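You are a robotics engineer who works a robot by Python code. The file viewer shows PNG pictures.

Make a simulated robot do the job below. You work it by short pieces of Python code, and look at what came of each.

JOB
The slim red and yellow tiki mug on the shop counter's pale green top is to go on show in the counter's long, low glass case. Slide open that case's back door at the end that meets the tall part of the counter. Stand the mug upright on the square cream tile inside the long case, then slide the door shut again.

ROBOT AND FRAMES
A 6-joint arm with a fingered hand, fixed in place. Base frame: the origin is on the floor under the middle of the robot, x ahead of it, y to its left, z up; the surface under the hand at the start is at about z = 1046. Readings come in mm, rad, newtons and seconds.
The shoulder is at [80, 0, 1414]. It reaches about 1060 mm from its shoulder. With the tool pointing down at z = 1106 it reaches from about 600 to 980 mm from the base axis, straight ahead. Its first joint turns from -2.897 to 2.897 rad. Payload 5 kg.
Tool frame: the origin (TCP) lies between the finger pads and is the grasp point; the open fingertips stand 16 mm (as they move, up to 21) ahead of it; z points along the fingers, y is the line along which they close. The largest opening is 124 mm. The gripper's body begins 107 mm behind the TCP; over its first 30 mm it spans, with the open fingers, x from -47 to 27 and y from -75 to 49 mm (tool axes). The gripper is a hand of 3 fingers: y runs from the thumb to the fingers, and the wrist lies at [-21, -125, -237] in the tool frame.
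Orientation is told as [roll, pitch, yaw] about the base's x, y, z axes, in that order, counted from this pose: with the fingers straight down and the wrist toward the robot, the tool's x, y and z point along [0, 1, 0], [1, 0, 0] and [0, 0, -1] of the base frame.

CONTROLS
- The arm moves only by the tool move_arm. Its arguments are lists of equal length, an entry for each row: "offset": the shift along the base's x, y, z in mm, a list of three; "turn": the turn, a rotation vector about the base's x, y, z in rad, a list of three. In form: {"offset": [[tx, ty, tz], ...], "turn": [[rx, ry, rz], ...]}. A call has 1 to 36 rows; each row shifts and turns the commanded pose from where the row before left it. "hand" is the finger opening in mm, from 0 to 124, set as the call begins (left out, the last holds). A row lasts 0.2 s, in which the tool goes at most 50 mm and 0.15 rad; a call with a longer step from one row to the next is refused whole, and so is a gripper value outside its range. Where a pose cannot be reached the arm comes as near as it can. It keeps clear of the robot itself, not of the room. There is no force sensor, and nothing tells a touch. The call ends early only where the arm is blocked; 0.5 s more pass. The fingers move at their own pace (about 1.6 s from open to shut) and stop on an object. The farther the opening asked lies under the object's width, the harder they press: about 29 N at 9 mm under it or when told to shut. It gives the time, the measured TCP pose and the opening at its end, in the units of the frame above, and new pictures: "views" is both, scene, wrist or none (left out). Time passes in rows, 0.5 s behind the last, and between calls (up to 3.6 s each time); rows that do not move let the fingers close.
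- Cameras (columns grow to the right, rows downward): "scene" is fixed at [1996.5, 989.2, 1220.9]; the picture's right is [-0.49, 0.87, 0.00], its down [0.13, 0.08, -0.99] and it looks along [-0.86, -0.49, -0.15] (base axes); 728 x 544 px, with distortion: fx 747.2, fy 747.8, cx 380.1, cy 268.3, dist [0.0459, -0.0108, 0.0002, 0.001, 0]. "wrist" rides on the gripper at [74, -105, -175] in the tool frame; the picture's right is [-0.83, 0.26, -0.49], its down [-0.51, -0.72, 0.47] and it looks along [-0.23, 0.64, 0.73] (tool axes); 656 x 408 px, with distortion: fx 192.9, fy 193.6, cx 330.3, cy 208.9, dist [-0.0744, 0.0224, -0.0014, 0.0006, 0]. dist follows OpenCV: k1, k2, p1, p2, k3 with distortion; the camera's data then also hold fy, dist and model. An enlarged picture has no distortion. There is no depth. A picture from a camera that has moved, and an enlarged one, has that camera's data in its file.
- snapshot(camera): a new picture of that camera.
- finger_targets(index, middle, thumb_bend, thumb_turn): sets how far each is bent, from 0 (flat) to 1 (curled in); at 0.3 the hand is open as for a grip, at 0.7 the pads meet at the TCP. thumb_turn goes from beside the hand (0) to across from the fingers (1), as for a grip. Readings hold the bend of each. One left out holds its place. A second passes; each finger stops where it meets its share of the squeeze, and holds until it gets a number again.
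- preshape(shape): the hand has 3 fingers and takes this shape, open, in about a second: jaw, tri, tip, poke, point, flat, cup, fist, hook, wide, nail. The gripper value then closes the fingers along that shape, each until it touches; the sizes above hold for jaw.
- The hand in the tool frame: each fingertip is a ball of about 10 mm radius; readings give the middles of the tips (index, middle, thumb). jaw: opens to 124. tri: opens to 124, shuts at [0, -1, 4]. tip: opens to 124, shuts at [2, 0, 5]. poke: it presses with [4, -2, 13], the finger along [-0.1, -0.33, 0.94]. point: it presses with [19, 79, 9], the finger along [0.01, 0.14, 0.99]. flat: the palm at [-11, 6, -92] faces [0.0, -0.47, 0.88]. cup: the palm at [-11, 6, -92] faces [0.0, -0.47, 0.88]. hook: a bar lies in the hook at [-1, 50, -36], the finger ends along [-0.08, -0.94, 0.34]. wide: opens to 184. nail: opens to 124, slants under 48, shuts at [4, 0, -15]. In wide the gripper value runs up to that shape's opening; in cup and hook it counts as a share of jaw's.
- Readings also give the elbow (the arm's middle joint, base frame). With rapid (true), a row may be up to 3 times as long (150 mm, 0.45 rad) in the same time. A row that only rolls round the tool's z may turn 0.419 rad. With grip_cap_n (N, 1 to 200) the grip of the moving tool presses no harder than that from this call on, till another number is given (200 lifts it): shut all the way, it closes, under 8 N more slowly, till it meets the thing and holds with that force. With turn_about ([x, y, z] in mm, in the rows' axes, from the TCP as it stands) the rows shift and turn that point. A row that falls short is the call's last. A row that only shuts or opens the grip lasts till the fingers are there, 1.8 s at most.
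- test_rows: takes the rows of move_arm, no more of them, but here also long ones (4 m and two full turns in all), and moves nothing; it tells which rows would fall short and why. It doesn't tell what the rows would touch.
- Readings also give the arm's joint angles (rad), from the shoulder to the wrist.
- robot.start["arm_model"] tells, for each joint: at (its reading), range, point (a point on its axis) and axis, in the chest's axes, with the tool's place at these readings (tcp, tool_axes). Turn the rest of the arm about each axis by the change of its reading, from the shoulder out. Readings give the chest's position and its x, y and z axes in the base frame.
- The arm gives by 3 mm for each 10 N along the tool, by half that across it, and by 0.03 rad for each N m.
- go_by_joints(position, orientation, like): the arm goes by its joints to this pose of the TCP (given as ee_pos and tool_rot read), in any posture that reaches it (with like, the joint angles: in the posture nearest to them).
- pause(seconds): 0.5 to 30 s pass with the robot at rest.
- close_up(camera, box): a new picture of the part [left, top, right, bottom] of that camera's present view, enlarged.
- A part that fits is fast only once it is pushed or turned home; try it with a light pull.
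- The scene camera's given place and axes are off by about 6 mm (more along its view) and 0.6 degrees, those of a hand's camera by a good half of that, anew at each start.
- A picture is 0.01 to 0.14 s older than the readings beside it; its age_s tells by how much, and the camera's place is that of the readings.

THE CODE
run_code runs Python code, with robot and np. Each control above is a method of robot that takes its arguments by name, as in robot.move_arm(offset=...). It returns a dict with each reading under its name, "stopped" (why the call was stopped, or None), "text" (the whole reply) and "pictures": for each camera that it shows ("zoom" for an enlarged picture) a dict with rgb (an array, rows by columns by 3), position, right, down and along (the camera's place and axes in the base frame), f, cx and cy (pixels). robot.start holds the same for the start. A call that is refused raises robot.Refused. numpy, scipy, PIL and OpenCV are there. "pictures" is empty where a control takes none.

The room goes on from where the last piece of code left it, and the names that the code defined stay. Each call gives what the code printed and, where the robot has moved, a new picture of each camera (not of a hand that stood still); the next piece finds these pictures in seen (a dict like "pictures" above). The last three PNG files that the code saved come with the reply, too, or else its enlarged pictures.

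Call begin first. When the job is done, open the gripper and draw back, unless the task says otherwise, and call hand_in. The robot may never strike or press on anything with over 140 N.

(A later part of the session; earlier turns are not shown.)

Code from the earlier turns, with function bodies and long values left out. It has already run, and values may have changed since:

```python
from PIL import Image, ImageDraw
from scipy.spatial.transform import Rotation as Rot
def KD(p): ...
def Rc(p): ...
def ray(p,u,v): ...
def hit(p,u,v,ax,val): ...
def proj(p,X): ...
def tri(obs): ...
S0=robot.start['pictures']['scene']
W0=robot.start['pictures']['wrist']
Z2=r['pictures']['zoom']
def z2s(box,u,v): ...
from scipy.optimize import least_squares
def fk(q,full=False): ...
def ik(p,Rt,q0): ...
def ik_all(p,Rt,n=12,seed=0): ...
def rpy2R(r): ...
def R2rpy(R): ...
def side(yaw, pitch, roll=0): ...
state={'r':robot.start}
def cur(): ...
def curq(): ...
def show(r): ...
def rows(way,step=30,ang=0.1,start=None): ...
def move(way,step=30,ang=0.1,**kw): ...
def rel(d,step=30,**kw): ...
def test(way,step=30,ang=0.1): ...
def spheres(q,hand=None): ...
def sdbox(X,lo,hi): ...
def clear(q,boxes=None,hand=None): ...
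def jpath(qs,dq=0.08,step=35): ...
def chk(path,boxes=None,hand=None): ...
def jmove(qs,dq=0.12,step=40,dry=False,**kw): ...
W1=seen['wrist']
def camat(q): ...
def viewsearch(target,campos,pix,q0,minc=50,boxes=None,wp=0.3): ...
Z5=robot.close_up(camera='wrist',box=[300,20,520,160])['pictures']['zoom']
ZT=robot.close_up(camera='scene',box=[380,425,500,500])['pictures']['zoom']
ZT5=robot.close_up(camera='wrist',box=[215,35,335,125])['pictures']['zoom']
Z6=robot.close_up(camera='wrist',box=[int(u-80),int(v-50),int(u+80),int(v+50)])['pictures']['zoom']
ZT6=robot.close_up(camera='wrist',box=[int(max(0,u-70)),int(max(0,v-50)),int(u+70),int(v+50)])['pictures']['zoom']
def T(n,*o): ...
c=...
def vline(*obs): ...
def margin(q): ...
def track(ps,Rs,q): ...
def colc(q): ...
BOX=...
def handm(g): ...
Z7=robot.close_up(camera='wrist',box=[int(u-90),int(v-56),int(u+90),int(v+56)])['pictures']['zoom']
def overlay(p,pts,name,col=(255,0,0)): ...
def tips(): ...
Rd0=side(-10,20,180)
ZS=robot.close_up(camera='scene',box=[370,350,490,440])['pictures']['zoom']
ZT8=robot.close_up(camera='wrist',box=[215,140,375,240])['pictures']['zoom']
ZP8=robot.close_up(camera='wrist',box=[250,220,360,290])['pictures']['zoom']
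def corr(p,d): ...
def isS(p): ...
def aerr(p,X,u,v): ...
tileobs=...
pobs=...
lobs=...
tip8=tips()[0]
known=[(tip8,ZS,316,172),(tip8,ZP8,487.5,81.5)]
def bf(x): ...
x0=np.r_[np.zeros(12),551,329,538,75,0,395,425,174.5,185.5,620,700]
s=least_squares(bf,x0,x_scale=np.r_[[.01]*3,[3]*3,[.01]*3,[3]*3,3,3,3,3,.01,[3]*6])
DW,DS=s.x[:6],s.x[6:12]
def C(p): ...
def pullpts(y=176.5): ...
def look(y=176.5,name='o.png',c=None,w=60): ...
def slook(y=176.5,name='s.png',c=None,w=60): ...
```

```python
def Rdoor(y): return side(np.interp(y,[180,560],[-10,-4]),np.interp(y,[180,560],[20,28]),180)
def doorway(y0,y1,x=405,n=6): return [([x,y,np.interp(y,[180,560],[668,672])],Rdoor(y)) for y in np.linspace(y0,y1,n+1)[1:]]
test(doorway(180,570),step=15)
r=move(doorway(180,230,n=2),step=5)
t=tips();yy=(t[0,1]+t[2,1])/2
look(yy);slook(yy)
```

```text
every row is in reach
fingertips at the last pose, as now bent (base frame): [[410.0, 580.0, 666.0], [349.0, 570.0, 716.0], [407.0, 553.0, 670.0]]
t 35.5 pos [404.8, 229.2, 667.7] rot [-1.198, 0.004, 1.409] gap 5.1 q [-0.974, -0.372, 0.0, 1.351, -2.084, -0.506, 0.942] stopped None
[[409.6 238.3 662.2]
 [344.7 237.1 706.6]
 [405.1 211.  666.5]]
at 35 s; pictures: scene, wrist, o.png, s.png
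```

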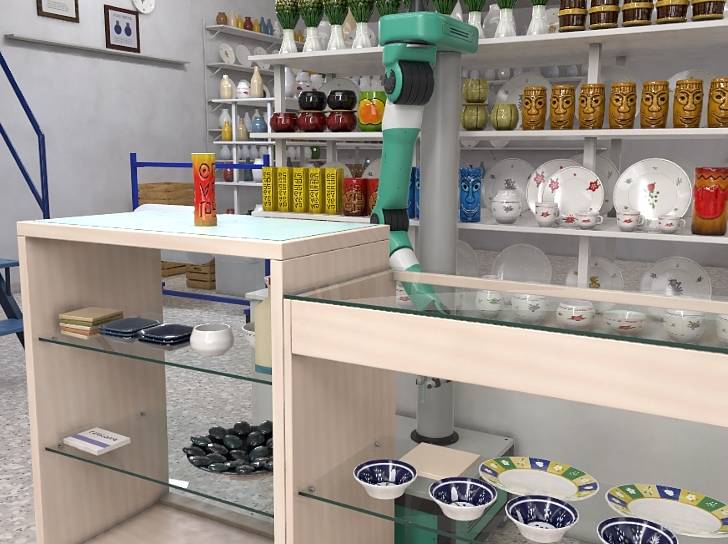

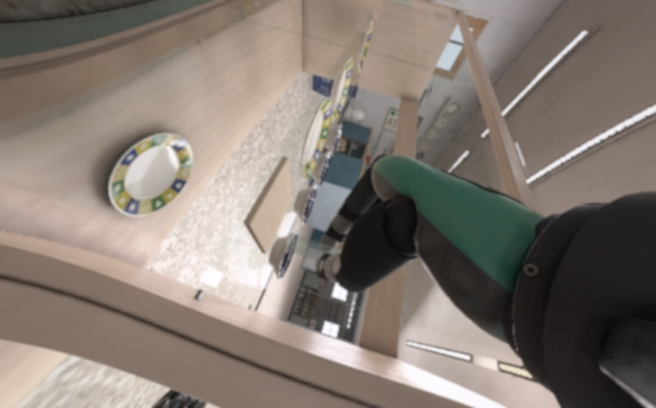

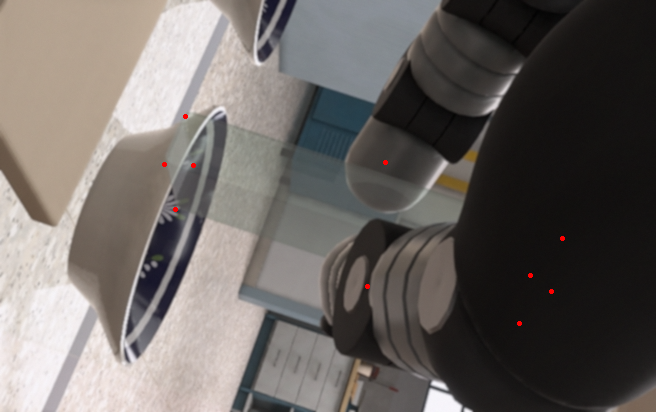

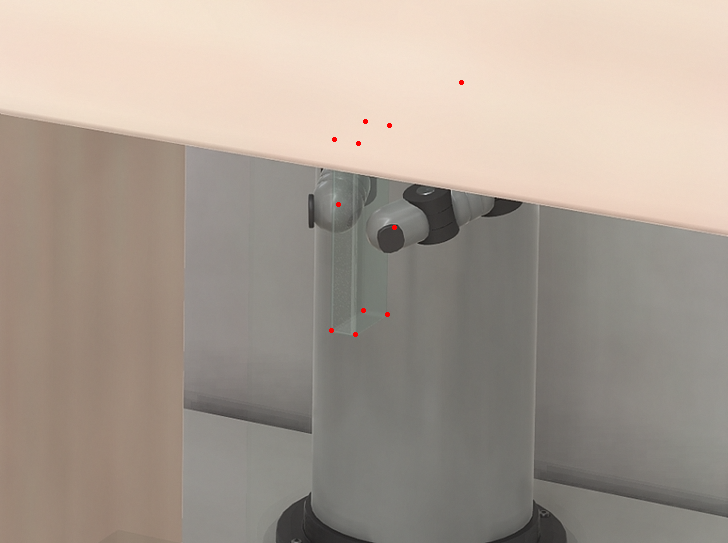

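```python
r=move(doorway(230,400,n=3),step=12)
t=tips();yy=(t[0,1]+t[2,1])/2
look(yy,name='o0.png')
if not r['stopped'] and r['finger_gap']>3:
    r=move(doorway(400,560,n=3),step=12)
    r=move(doorway(560,570,n=1),step=4)
    t=tips();yy=(t[0,1]+t[2,1])/2
    look(yy);slook(yy)
```

```text
t 38.8 pos [404.6, 399.2, 669.6] rot [-1.144, -0.003, 1.456] gap 4.0 q [-1.232, -0.066, 0.0, 1.14, -1.689, -0.62, 0.66] stopped None
[[409.  407.8 663.9]
 [346.3 403.8 711.7]
 [405.2 382.4 667.5]]
t 42.2 pos [406.1, 557.6, 670.4] rot [-1.086, 0.007, 1.501] gap 4.3 q [-1.314, 0.347, 0.0, 0.639, -1.714, -0.63, 0.775] stopped None
t 43.3 pos [405.1, 568.2, 670.2] rot [-1.078, 0.001, 1.505] gap 4.2 q [-1.318, 0.391, 0.0, 0.569, -1.749, -0.63, 0.824] stopped None
[[408.  577.1 663.1]
 [349.6 569.9 716. ]
 [406.4 550.5 665.9]]
at 43 s; pictures: scene, wrist, o0.png, o.png, s.png
```

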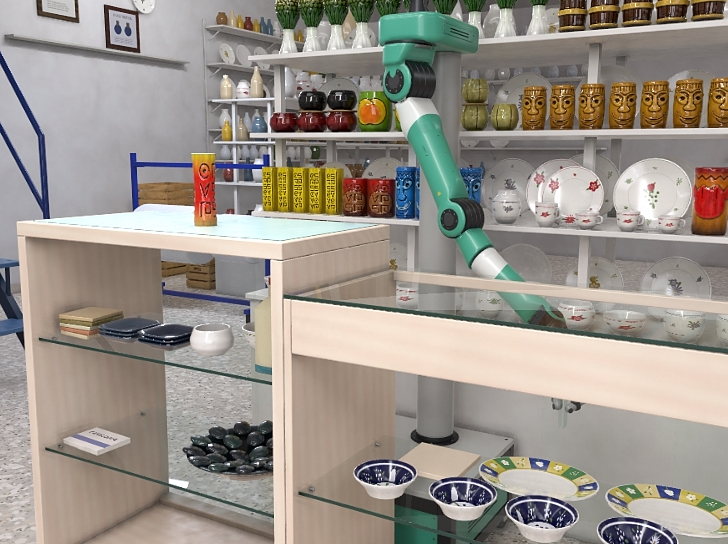

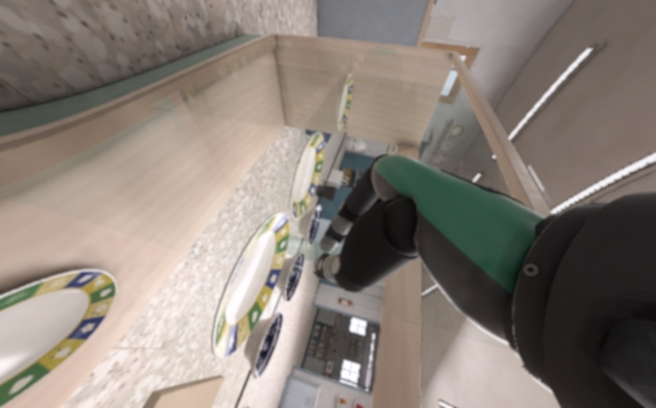

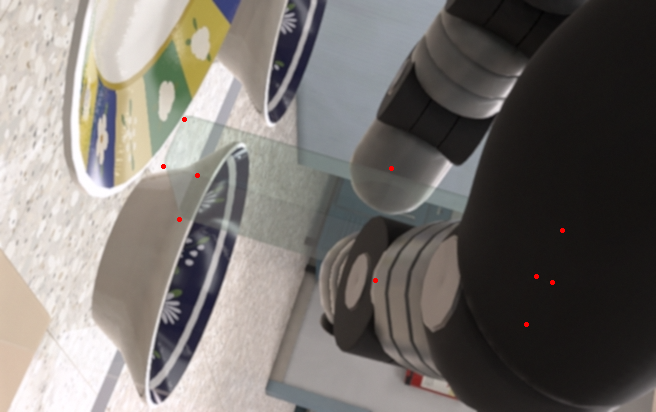

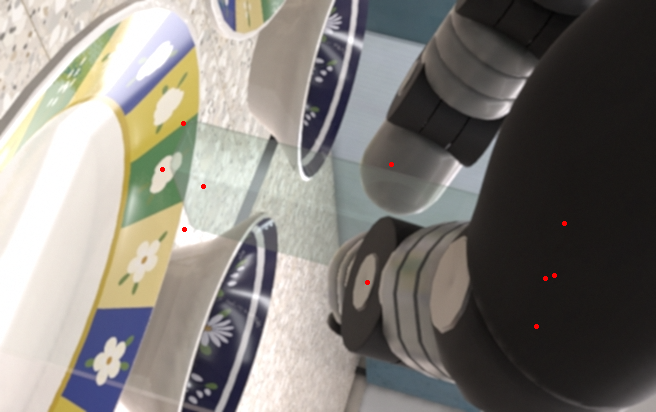

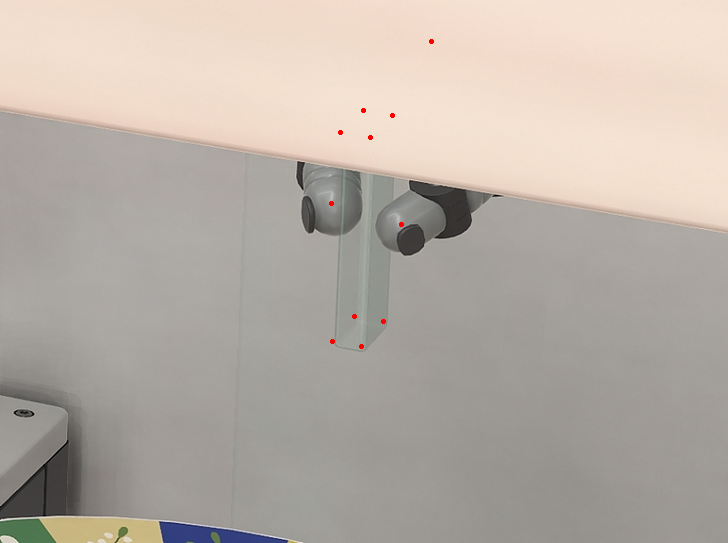

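```python
r=show(robot.move_arm(offset=[[0,0,0]],turn=[[0,0,0]],hand=32))
p,R=cur()
r=move([(p+[-25,0,5],None),(p+[-70,-10,30],None)],step=12)
Zd=slook(564)
print('door edge',hit(Zd,240,300,0,428))
np.set_printoptions(precision=2)
BOXO={'tall':([397,-690,0],[828,135,1046]),'top':([397,110,900],[828,1500,946]),'door':([397,515,0],[828,1500,946]),'shelf':([420,110,0],[828,1500,542]),'plate':([450,435,0],[700,700,565]),'bowls':([660,200,0],[828,1500,585]),'base':([-500,-300,0],[280,300,330])}
PITCH=14
wp=[([575,-185,1156],-10),([655,-237,1156],-10),([655,-237,1215],-10),([600,100,1215],0),([480,380,1180],5),([330,500,1130],10),([300,480,950],0),([310,400,780],-8),([330,335,690],-12),([550,325,675],-14),([550,325,651],-14)]
def interp(wp,step=25):
    ps=[np.array(wp[0][0],float)];ya=[wp[0][1]]
    for (a,ya0),(b,ya1) in zip(wp[:-1],wp[1:]):
        a=np.array(a,float);b=np.array(b,float);n=int(np.ceil(max(np.linalg.norm(b-a)/step,abs(ya1-ya0)/4)))
        for k in range(1,n+1): ps.append(a+(b-a)*k/n);ya.append(ya0+(ya1-ya0)*k/n)
    return ps,[side(y,PITCH,180) for y in ya]
for yaw in (-70,-55,-40,-25,-10): print(yaw,ik_all(np.array([655,-237,1156.]),side(yaw,PITCH,180),n=5))
```

```text
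t 45.0 pos [405.4, 573.4, 673.7] rot [-1.079, -0.002, 1.509] gap 32.6 q [-1.321, 0.393, 0.0, 0.578, -1.738, -0.63, 0.812] stopped None
t 47.1 pos [335.6, 564.9, 704.3] rot [-1.079, -0.002, 1.509] gap 32.6 q [-1.464, 0.229, 0.0, 0.932, -1.435, -0.752, 0.511] stopped None
door edge [428.    523.806 630.728]
-70 [array([ 0.18,  0.13,  0.  ,  2.2 , -0.45, -1.02, -1.1 ])]
-55 [array([ 0.34,  0.09,  0.  ,  2.26,  0.05, -0.97, -1.46])]
-40 [array([ 0.53,  0.11,  0.  ,  2.24,  0.55, -1.07, -1.81])]
-25 [array([ 0.67,  0.18,  0.  ,  2.14,  0.94, -1.25, -2.07])]
-10 [array([ 0.77,  0.29,  0.  ,  1.99,  1.22, -1.46, -2.24])]
at 47 s; pictures: scene, wrist, s.png
```

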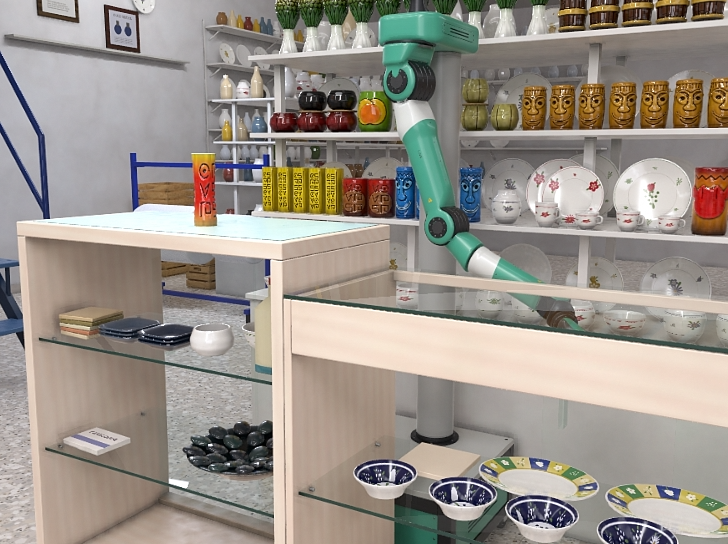

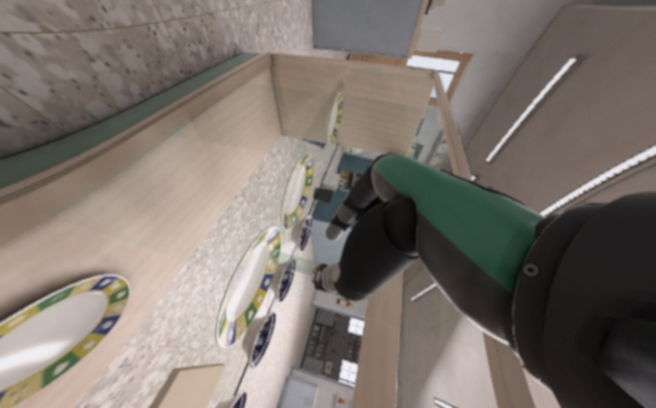

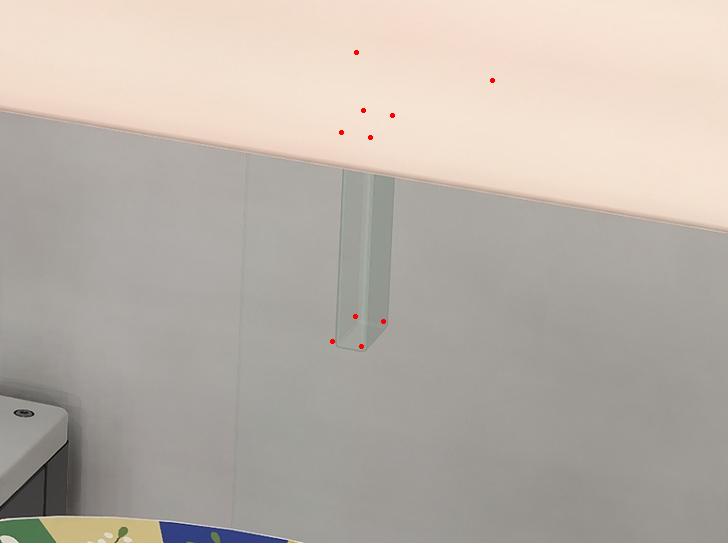

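```python
wp=[([655,-237,1156],-55),([655,-237,1215],-55),([690,0,1215],-38),([620,280,1200],-15),([470,480,1160],5),([320,540,1120],12),([305,500,950],3),([310,420,790],-8),([335,345,690],-14),([550,325,675],-15),([550,325,651],-15)]
ps,Rs=interp(wp)
o=track(ps,Rs,np.array([0.34,0.09,0,2.26,0.05,-0.97,-1.46]))
print(len(ps),len(o))
cp,sp=np.cos(np.radians(PITCH)),np.sin(np.radians(PITCH))
MUGS=[([h*cp,0,h*sp],28) for h in (-45,0,45,82)]
for i in range(0,len(o),4): print(i,ps[i].round(),o[i],'m %.2f'%margin(o[i]),{k:v for k,v in clear(o[i],BOXO,handm(60)+MUGS).items() if v[0]<70})
print(o[-1],clear(o[-1],BOXO,handm(100)))
print('max dq',np.abs(np.diff(o,axis=0)).max(0))
chk(o[4:-2],BOXO,handm(60)+MUGS)
```

```text
76 76
0 [ 655. -237. 1156.] [ 0.34  0.09  0.    2.26  0.05 -0.97 -1.46] m 0.30 {'tall': (0, 'h19')}
4 [ 658. -213. 1215.] [ 0.3   0.19  0.    2.34  0.03 -1.16 -1.44] m 0.22 {'tall': (59, 'h19')}
8 [ 672. -118. 1215.] [ 0.12  0.17  0.    2.37 -0.04 -1.17 -1.4 ] m 0.19 {'tall': (59, 'h19')}
12 [ 686.  -24. 1215.] [-0.07  0.18  0.    2.36 -0.11 -1.17 -1.36] m 0.21 {'tall': (59, 'h19')}
16 [ 672.   70. 1211.] [-0.25  0.16  0.    2.38 -0.16 -1.16 -1.33] m 0.19 {'tall': (55, 'h19')}
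20 [ 649.  163. 1206.] [-0.43  0.14  0.    2.38 -0.21 -1.16 -1.3 ] m 0.19 {'tall': (55, 'h19')}
24 [ 626.  257. 1201.] [-0.6   0.16  0.    2.34 -0.26 -1.14 -1.26] m 0.23 {}
28 [ 579.  335. 1189.] [-0.77  0.13  0.    2.32 -0.3  -1.11 -1.23] m 0.24 {}
32 [ 525.  407. 1175.] [-0.93  0.12  0.    2.29 -0.35 -1.07 -1.18] m 0.27 {}
36 [ 470.  480. 1160.] [-1.09  0.13  0.    2.23 -0.39 -1.02 -1.14] m 0.34 {}
40 [ 384.  514. 1137.] [-1.29  0.07  0.    2.22 -0.56 -1.01 -1.01] m 0.34 {}
44 [ 318.  535. 1099.] [-1.46  0.02  0.    2.16 -0.74 -0.99 -0.82] m 0.41 {}
48 [ 311.  515. 1014.] [-1.51 -0.07  0.    2.01 -0.98 -0.92 -0.51] m 0.55 {'top': (58, 'h19'), 'door': (58, 'h19')}
52 [306. 490. 930.] [-1.56 -0.12  0.    1.83 -1.21 -0.93 -0.18] m 0.74 {'top': (63, 'h17'), 'door': (67, 'h17')}
56 [308. 450. 850.] [-1.58 -0.15  0.    1.64 -1.39 -0.99  0.12] m 0.93 {'top': (61, 'h16')}
60 [314. 408. 773.] [-1.59 -0.14  0.    1.42 -1.51 -1.06  0.38] m 0.95 {}
64 [331. 358. 707.] [-1.56 -0.13  0.    1.2  -1.61 -1.09  0.62] m 0.92 {}
68 [407. 338. 685.] [-1.29 -0.1   0.    1.1  -1.8  -0.89  0.74] m 1.05 {'shelf': (34, 'h19')}
72 [502. 329. 678.] [-0.99 -0.    0.    0.97 -2.08 -0.68  0.9 ] m 0.78 {'shelf': (26, 'h19')}
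[-0.87  0.15  0.    0.67 -2.36 -0.69  1.17] {'tall': (104, 'fore'), 'top': (114, 'fore'), 'door': (102, 'h7'), 'shelf': (82, 'h14'), 'plate': (79, 'h4'), 'bowls': (98, 'h1'), 'base': (268, 'h14'), 'col': (103, 'up')}
max dq [0.09 0.08 0.   0.2  0.12 0.08 0.15]
70 {'tall': (52, 'h19', 15), 'top': (57, 'h19', 43), 'door': (57, 'h19', 43), 'shelf': (25, 'h19', 69), 'plate': (79, 'h19', 65), 'bowls': (106, 'h19', 69), 'base': (259, 'h19', 61), 'col': (74, 'up', 62)}
at 47 s; pictures: none, as the robot has not moved
```

```python
BOXM=dict(BOXO);BOXM['mug']=BOX['mug']
wpr=[([315,540,800],-4),([305,500,950],3),([320,540,1120],12),([470,480,1160],5),([620,280,1200],-15),([650,20,1195],-38),([608,-135,1180],-55)]
ps2,Rs2=interp(wpr)
o2=track(ps2,Rs2,curq());print(len(ps2),len(o2),o2[-1],min(map(margin,o2)));chk(o2,BOXM)
way=[(np.array(p,float),side(y,PITCH,180)) for p,y in wpr]
test(way[:5],step=40)
```

```text
52 52 [ 0.07 -0.01  0.    2.47 -0.25 -1.1  -1.26] 0.09658174286328292
52 {'tall': (75, 'h14', 51), 'top': (68, 'h2', 3), 'door': (57, 'h2', 0), 'shelf': (257, 'h1', 0), 'plate': (249, 'h1', 0), 'bowls': (385, 'h1', 0), 'base': (435, 'h14', 0), 'mug': (72, 'h0', 51), 'col': (75, 'up', 4)}
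every row is in reach
fingertips at the last pose, as now bent (base frame): [[630.0, 302.0, 1199.0], [567.0, 287.0, 1227.0], [614.0, 252.0, 1200.0]]
at 47 s; pictures: scene, wrist
```

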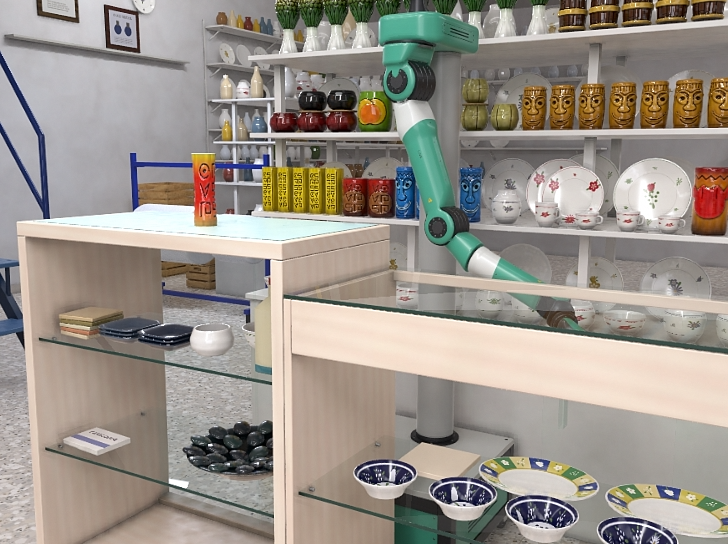

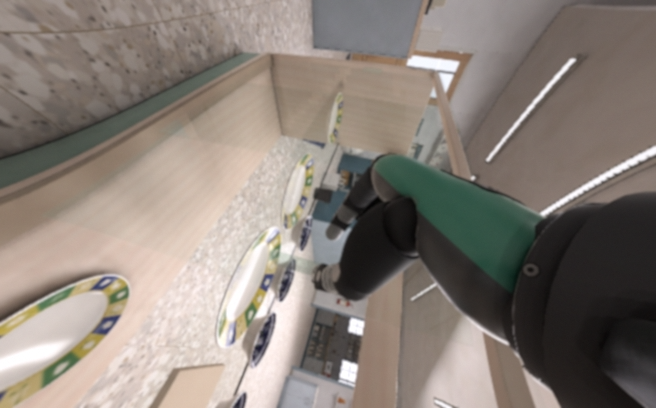

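```python
r=move(way[:5],step=35)
if not r['stopped']:
    r=show(robot.preshape(shape='jaw'))
    r=move(way[5:],step=25,hand=124)
W9=C(robot.snapshot(camera='wrist')['pictures']['wrist'])
u,v=proj(W9,[655,-237,1110])[0];print(u,v)
Z9=C(robot.close_up(camera='wrist',box=[int(u-120),int(v-75),int(u+120),int(v+75)])['pictures']['zoom'])
ZM=C(robot.close_up(camera='scene',box=[145,145,265,235])['pictures']['zoom'])
```

```text
t 52.9 pos [619.0, 280.3, 1201.1] rot [-1.324, -0.004, 1.304] gap 32.6 q [-0.646, 0.166, 0.0, 2.323, -0.271, -1.133, -1.251] stopped None
t 53.8 pos [618.8, 280.6, 1201.1] rot [-1.326, -0.004, 1.304] gap 112.0 q [-0.649, 0.166, 0.0, 2.323, -0.276, -1.133, -1.25] stopped None
t 57.8 pos [609.1, -134.8, 1179.0] rot [-1.325, -0.001, 0.616] gap 115.8 q [0.079, -0.016, 0.0, 2.47, -0.239, -1.094, -1.269] stopped None
262.54218064841183 276.0686897646359
at 58 s; pictures: scene, wrist, 088_zoom.png, 089_zoom.png
```

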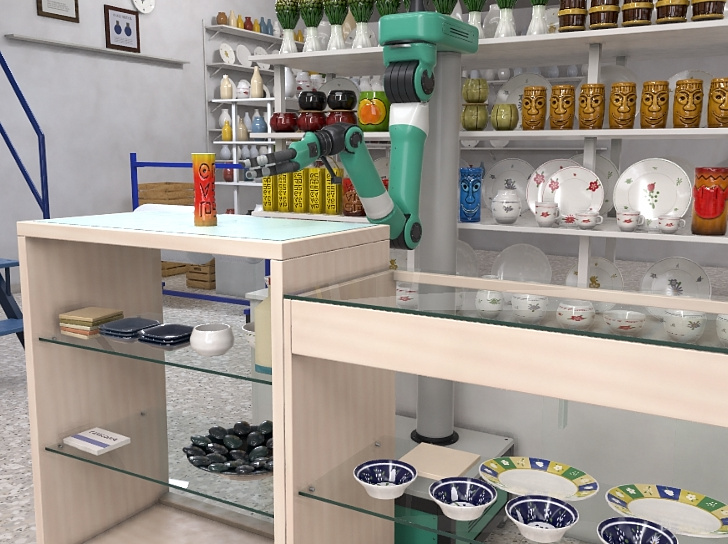

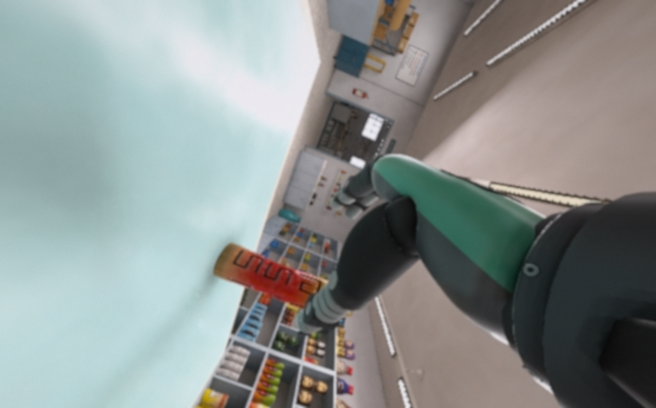

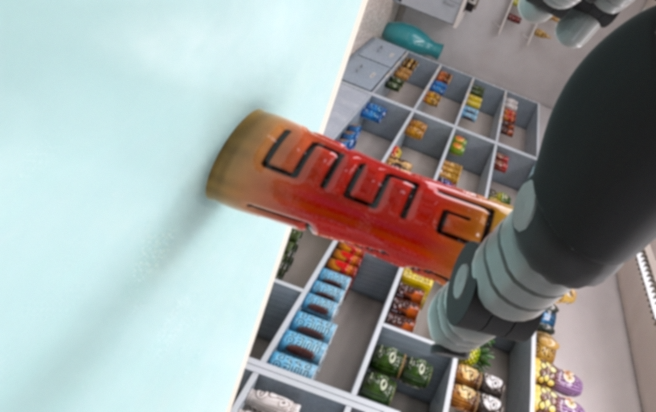

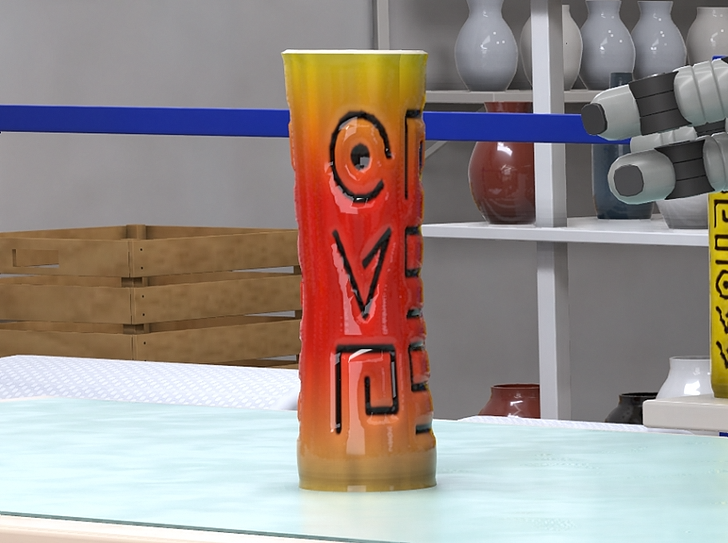

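```python
def circ(obs):
    def f(x):
        out=[]
        for p,u,v,sgn in obs:
            r=ray(p,u,v);n=np.array([r[1],-r[0]]);n/=np.linalg.norm(n);out.append(abs(n@(x[:2]-p['position'][:2]))-x[2])
        return out
    s=least_squares(f,[655,-237,27]);return s.x,s.fun
print(circ([(Z9,262,111,1),(Z9,214,197,-1),(ZM,298,470,1),(ZM,436,470,-1)]))
print(circ([(Z9,390,165,1),(Z9,360,250,-1),(ZM,301,290,1),(ZM,424,290,-1)]))
print(tri([(ZM,355,52),(C(W0),280,259),(C(W1),271,267)]))
print(hit(C(W0),280,259,2,1216),hit(C(W1),271,267,2,1216))
print('base z',hit(ZM,367,487,0,656),'top z',hit(ZM,355,52,0,656))
print(state['r']['fingertips'],state['r']['bend'])
overlay(ZM,tips(),'s.png');overlay(Z9,tips(),'o.png')
```

```text
(array([ 659.26, -237.18,   25.76]), array([-0.67, -0.64,  0.6 ,  0.71]))
(array([ 658.28, -237.39,   23.45]), array([ 0.03,  0.03, -0.03, -0.03]))
(array([ 659.48, -234.82, 1214.84]), array([1.19, 0.75, 1.06]))
[ 658.25 -234.82 1216.  ] [ 658.97 -233.62 1216.  ]
base z [ 656.   -240.5  1045.62] top z [ 656.   -239.54 1215.21]
[[9.8, 71.1, 3.4], [-16.1, 71.1, 5.4], [0.1, -72.3, 2.2]] [0.31, 0.3, 0.34, 0.97]
at 58 s; pictures: s.png, o.png
```

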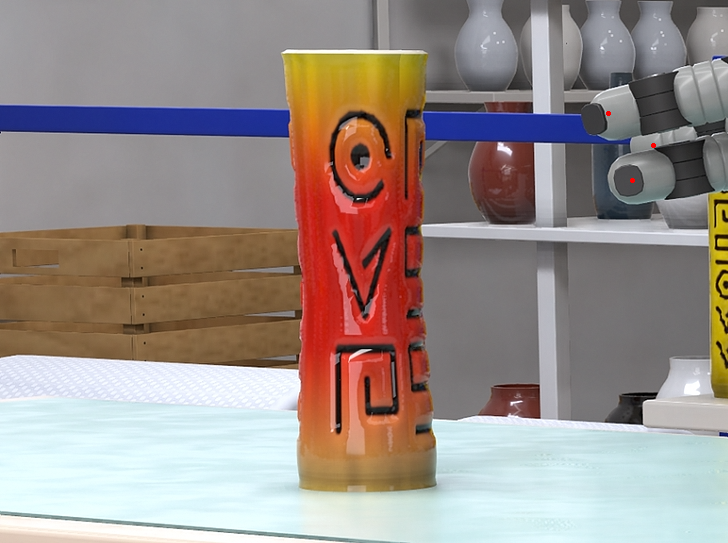

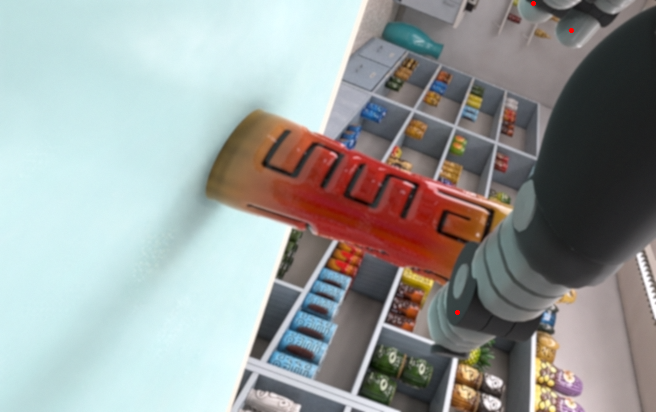

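```python
Rg=side(-55,PITCH,180);G=np.array([660.5,-239.2,1150.]);dz=np.array([np.cos(np.radians(55)),-np.sin(np.radians(55)),0])
r=move([(G-70*dz+[0,0,8],Rg),(G,Rg)],step=12)
r=move([(G,Rg)],hand=76)
r=show(robot.pause(seconds=0.6))
print(r['fingertips']);print(tips())
Z10=C(robot.close_up(camera='wrist',box=[180,150,420,300])['pictures']['zoom'])
ZM2=C(robot.close_up(camera='scene',box=[145,145,265,235])['pictures']['zoom'])
```

```text
t 62.4 pos [660.0, -241.6, 1149.1] rot [-1.326, 0.0, 0.603] gap 115.8 q [0.351, 0.089, 0.0, 2.239, 0.054, -0.955, -1.463] stopped None
t 63.1 pos [660.5, -239.8, 1151.2] rot [-1.329, 0.001, 0.614] gap 85.6 q [0.347, 0.091, 0.0, 2.241, 0.061, -0.958, -1.468] stopped None
t 63.7 pos [660.5, -239.8, 1151.1] rot [-1.329, 0.001, 0.614] gap 76.1 q [0.349, 0.091, 0.0, 2.241, 0.061, -0.958, -1.468] stopped None
[[8.7, 46.3, 4.3], [-15.5, 48.8, 5.2], [0.2, -47.0, 4.2]]
[[ 699.54 -214.84 1141.58]
 [ 705.45 -218.84 1164.86]
 [ 624.41 -270.17 1149.95]]
at 64 s; pictures: scene, wrist, 094_zoom.png, 095_zoom.png
```

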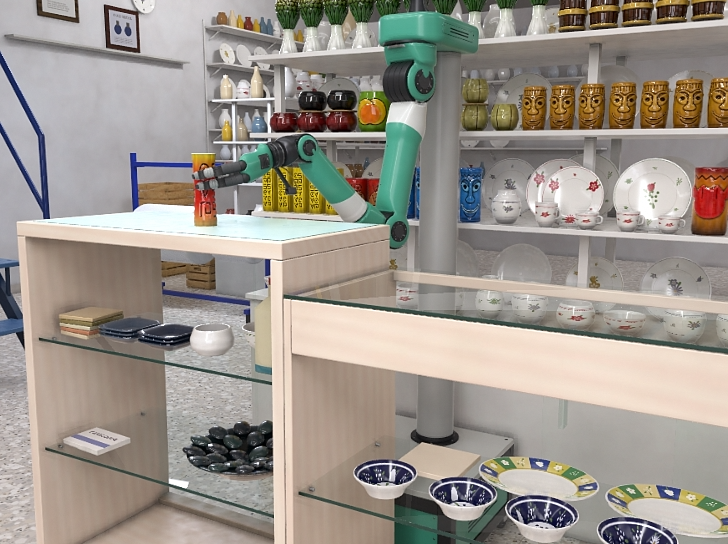

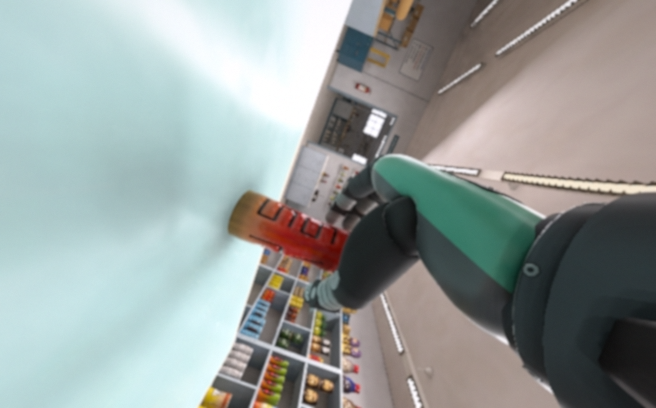

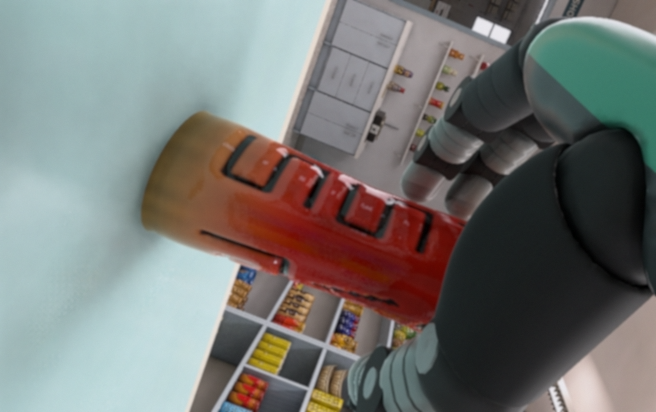

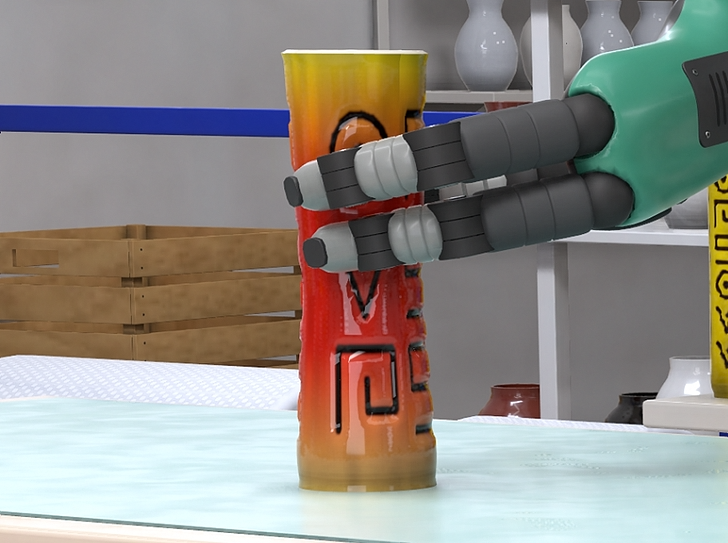

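```python
G=G-4*dz
r=move([(G,Rg)],hand=60)
r=show(robot.move_arm(offset=[[0,0,0]],turn=[[0,0,0]],hand=0,grip_cap_n=28))
r=show(robot.pause(seconds=0.6));print(r['fingertips']);Pg,Rg_m=cur()
ZM3=C(robot.close_up(camera='scene',box=[145,145,265,235])['pictures']['zoom'])
Z11=C(robot.close_up(camera='wrist',box=[180,150,420,300])['pictures']['zoom'])
r=rel([0,0,24],step=6)
Z12=C(robot.close_up(camera='wrist',box=[180,150,420,300])['pictures']['zoom'])
ZM4=C(robot.close_up(camera='scene',box=[145,135,265,225])['pictures']['zoom'])
Image.fromarray(np.hstack([ZM3['rgb'],ZM4['rgb']])).save('a.png');Image.fromarray(np.hstack([Z11['rgb'],Z12['rgb']])).save('b.png')
```

```text
t 64.4 pos [658.1, -234.1, 1150.0] rot [-1.327, 0.002, 0.615] gap 63.4 q [0.339, 0.08, 0.0, 2.25, 0.051, -0.956, -1.461] stopped None
t 65.3 pos [658.3, -234.4, 1149.9] rot [-1.327, 0.002, 0.615] gap 51.0 q [0.339, 0.082, 0.0, 2.25, 0.051, -0.956, -1.461] stopped None
t 65.9 pos [658.2, -234.4, 1149.7] rot [-1.324, 0.003, 0.614] gap 48.3 q [0.339, 0.082, 0.0, 2.25, 0.051, -0.958, -1.461] stopped None
[[8.2, 34.0, 5.1], [-16.3, 35.2, 5.0], [0.4, -35.0, 3.3]]
t 67.1 pos [656.3, -234.1, 1175.6] rot [-1.328, 0.003, 0.616] gap 48.1 q [0.34, 0.122, 0.0, 2.285, 0.051, -1.033, -1.457] stopped None
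at 67 s; pictures: scene, wrist, a.png, b.png
```

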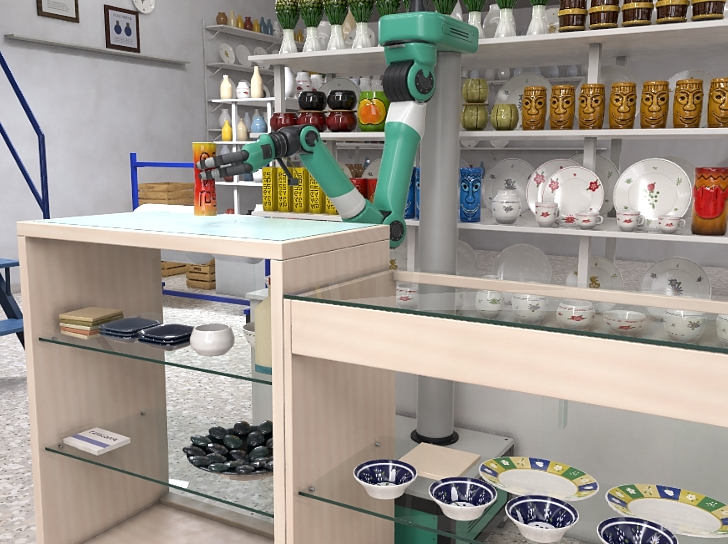

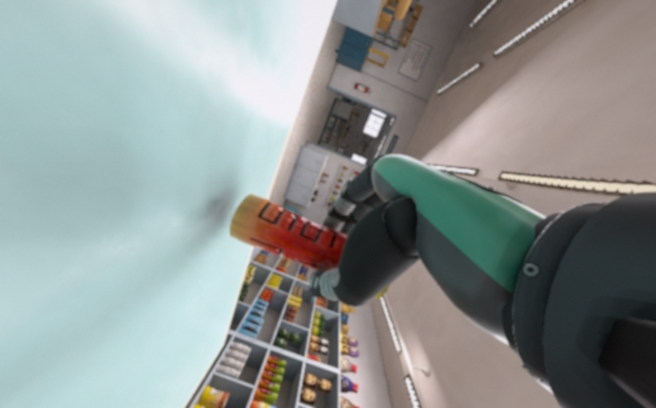

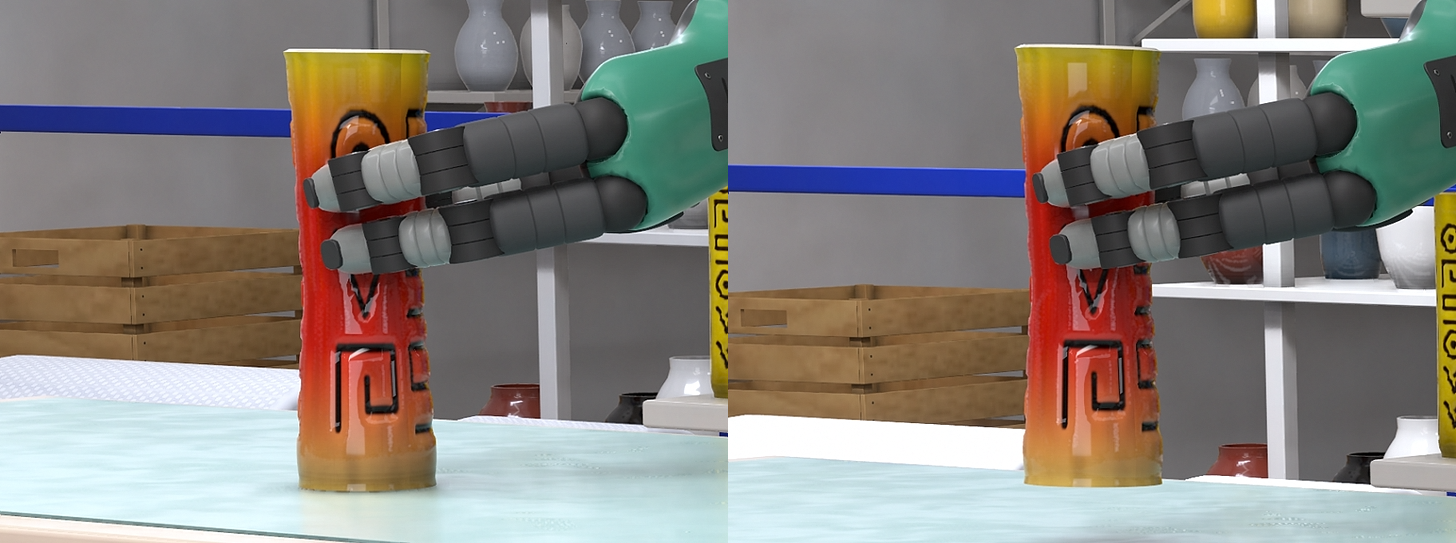

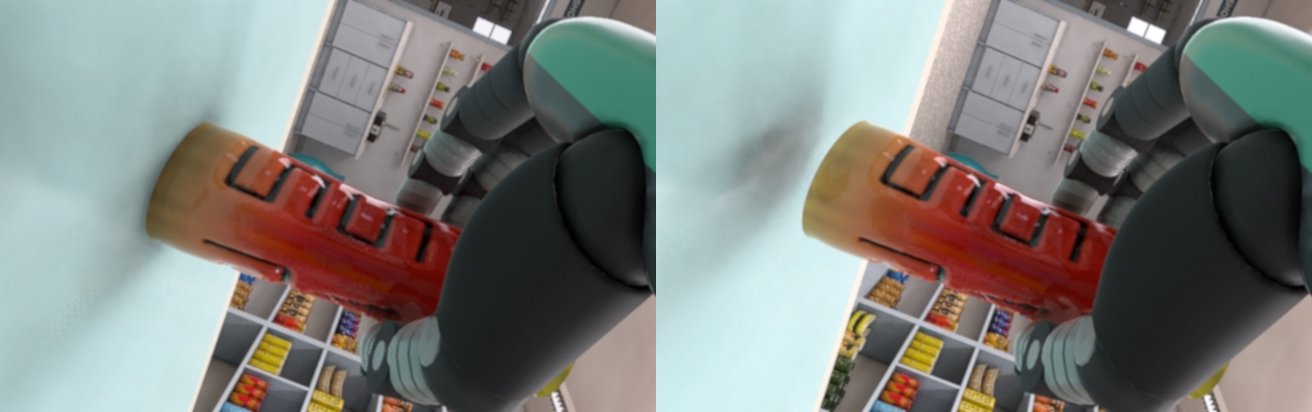

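```python
way=[(np.array(p,float),side(y,PITCH,180)) for p,y in wp]
r=move(way[1:6],step=25,ang=0.06)
print(r['fingertips'])
if not r['stopped'] and r['finger_gap']>42:
    r=move(way[6:9],step=20,ang=0.06)
Z13=C(robot.close_up(camera='wrist',box=[180,150,420,300])['pictures']['zoom'])
ZM5=C(robot.close_up(camera='scene',box=[380,370,580,520])['pictures']['zoom'])
```

```text
t 74.7 pos [451.1, 487.3, 1152.2] rot [-1.323, 0.001, 1.672] gap 47.2 q [-1.134, 0.105, 0.0, 2.231, -0.433, -1.021, -1.105] stopped None
t 76.4 pos [321.1, 537.9, 1119.7] rot [-1.323, -0.002, 1.776] gap 47.2 q [-1.449, 0.049, 0.0, 2.194, -0.684, -1.025, -0.89] stopped None
[[8.9, 33.9, 4.5], [-14.9, 34.2, 5.4], [1.5, -34.8, 3.5]]
t 81.8 pos [334.2, 346.3, 687.4] rot [-1.33, 0.002, 1.328] gap 47.2 q [-1.548, -0.117, 0.0, 1.119, -1.642, -1.1, 0.688] stopped None
at 82 s; pictures: scene, wrist, 109_zoom.png, 110_zoom.png
```

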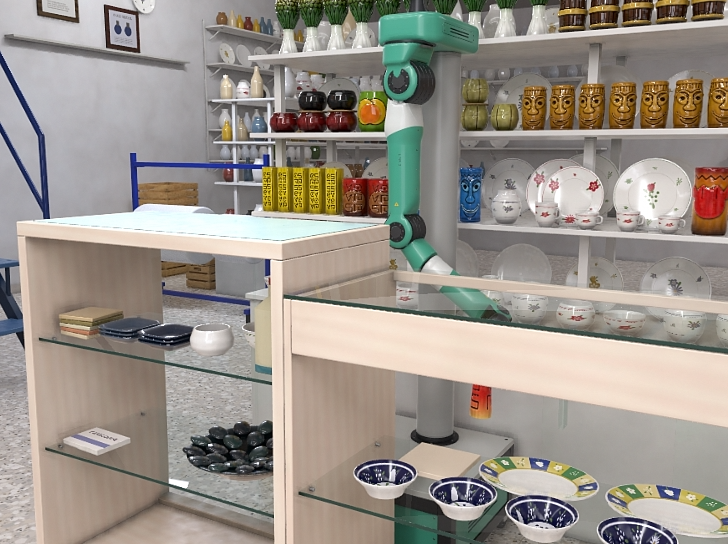

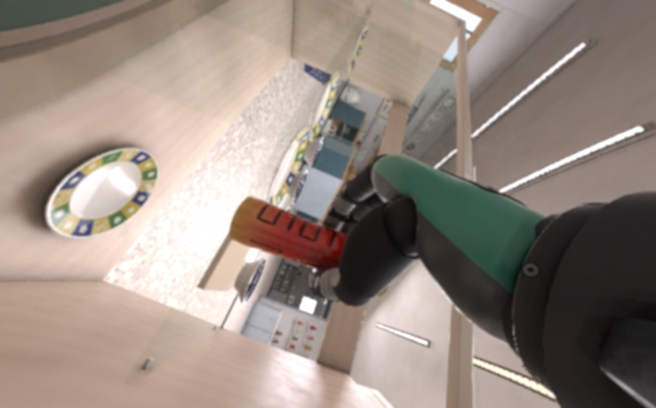

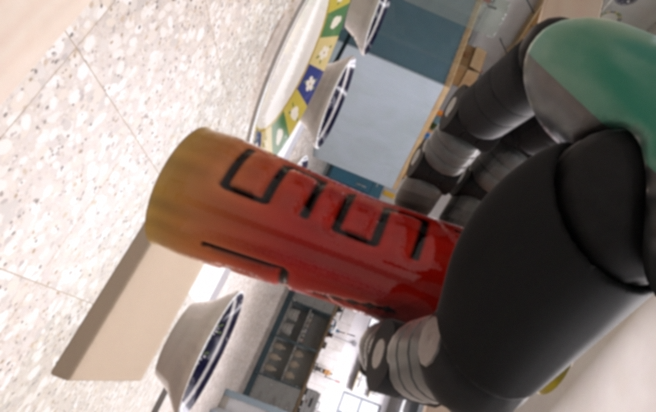

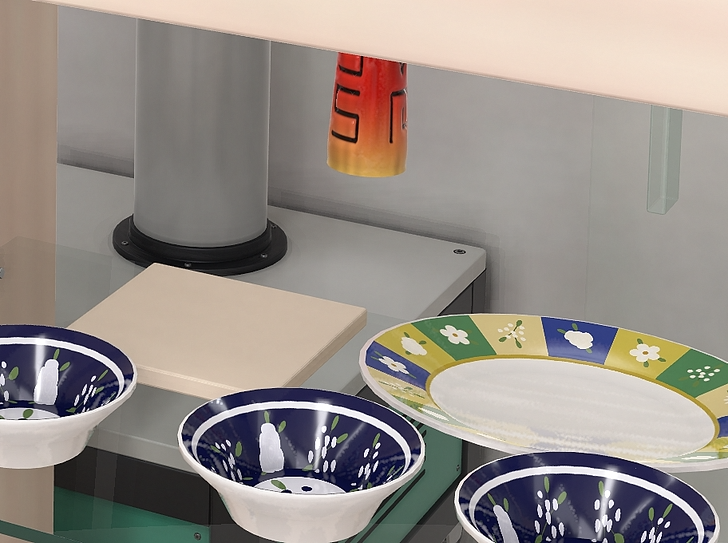

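```python
Rp=side(-15,PITCH,180)
r=move([([430,332,682],Rp),([550,326,672],Rp)],step=12)
Z14=C(robot.close_up(camera='wrist',box=[170,130,370,300])['pictures']['zoom'])
ZM6=C(robot.close_up(camera='scene',box=[376,385,506,483])['pictures']['zoom'])
TILE=np.array([[550.5+74.5*i,325+74.5*j,541] for i in(-1,1) for j in (-1,1)]+[[550.5,325,541]])
p,R=cur()
ax=np.array([[p[0],p[1],p[2]-h] for h in (0,26,52,78,103.7)])
overlay(Z14,np.vstack([TILE,ax]),'o.png',(0,0,255));overlay(ZM6,np.vstack([TILE,ax]),'s.png',(0,0,255))
```

```text
t 86.3 pos [551.7, 326.6, 672.8] rot [-1.322, 0.002, 1.306] gap 47.2 q [-0.874, 0.082, 0.0, 0.855, -2.239, -0.614, 1.021] stopped None
at 86 s; pictures: scene, wrist, o.png, s.png
```

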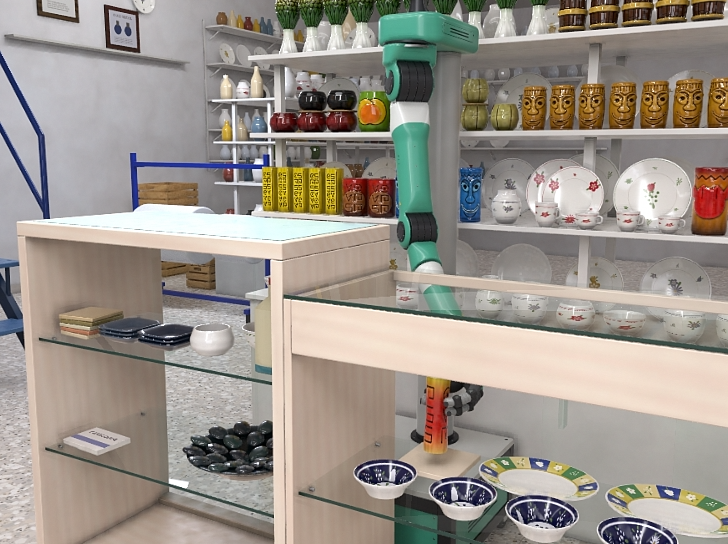

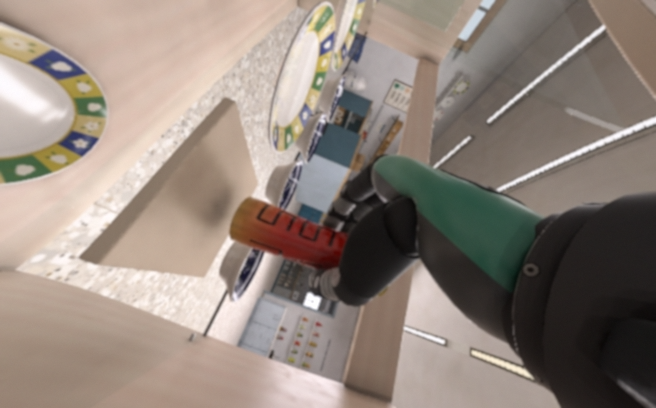

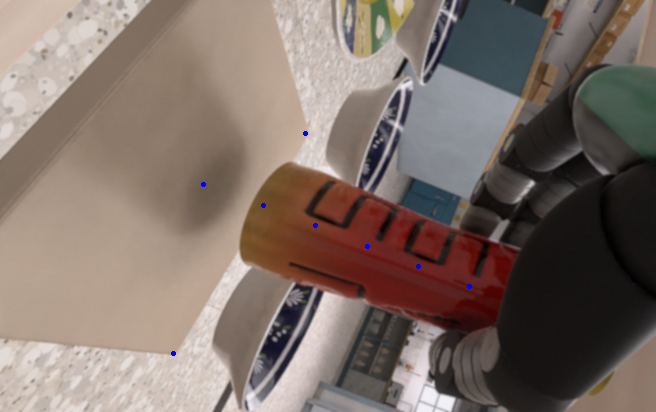

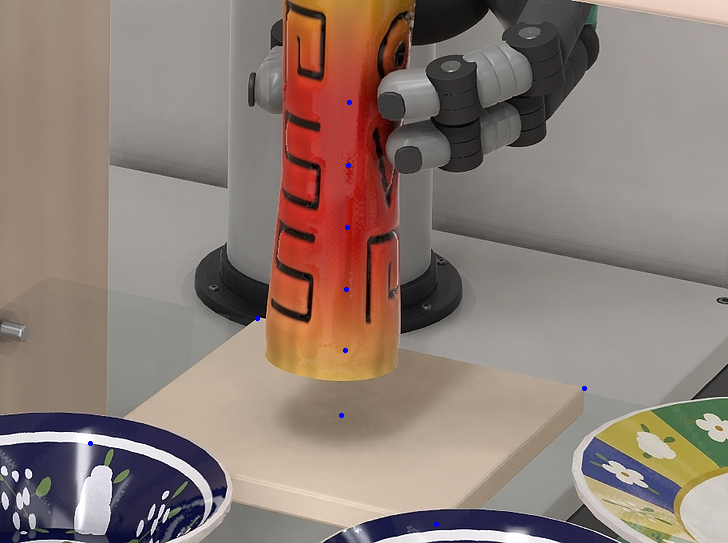

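```python
a=np.array([np.cos(np.radians(15)),-np.sin(np.radians(15)),0])
Rp2=Rot.from_rotvec(a*np.radians(2.0)).as_matrix()@Rp
r=move([([550.5,326,653],Rp2)],step=5)
def chkmug():
    global Z14,ZM6
    Z14=C(robot.close_up(camera='wrist',box=[190,150,370,280])['pictures']['zoom'])
    ZM6=C(robot.close_up(camera='scene',box=[376,385,506,483])['pictures']['zoom'])
    p,R=cur();ax=np.array([[p[0],p[1],p[2]-h] for h in (-30,0,26,52,78,103.7)])
    ring=np.array([[p[0]+26*np.cos(t),p[1]+26*np.sin(t),541] for t in np.linspace(0,6.28,16)])
    overlay(Z14,np.vstack([TILE,ax,ring]),'o.png',(0,0,255));overlay(ZM6,np.vstack([TILE,ax,ring]),'s.png',(0,0,255))
chkmug()
```

```text
t 87.5 pos [550.6, 325.9, 654.9] rot [-1.329, -0.039, 1.314] gap 47.1 q [-0.867, 0.147, 0.0, 0.67, -2.407, -0.709, 1.232] stopped None
at 87 s; pictures: scene, wrist, o.png, s.png
```

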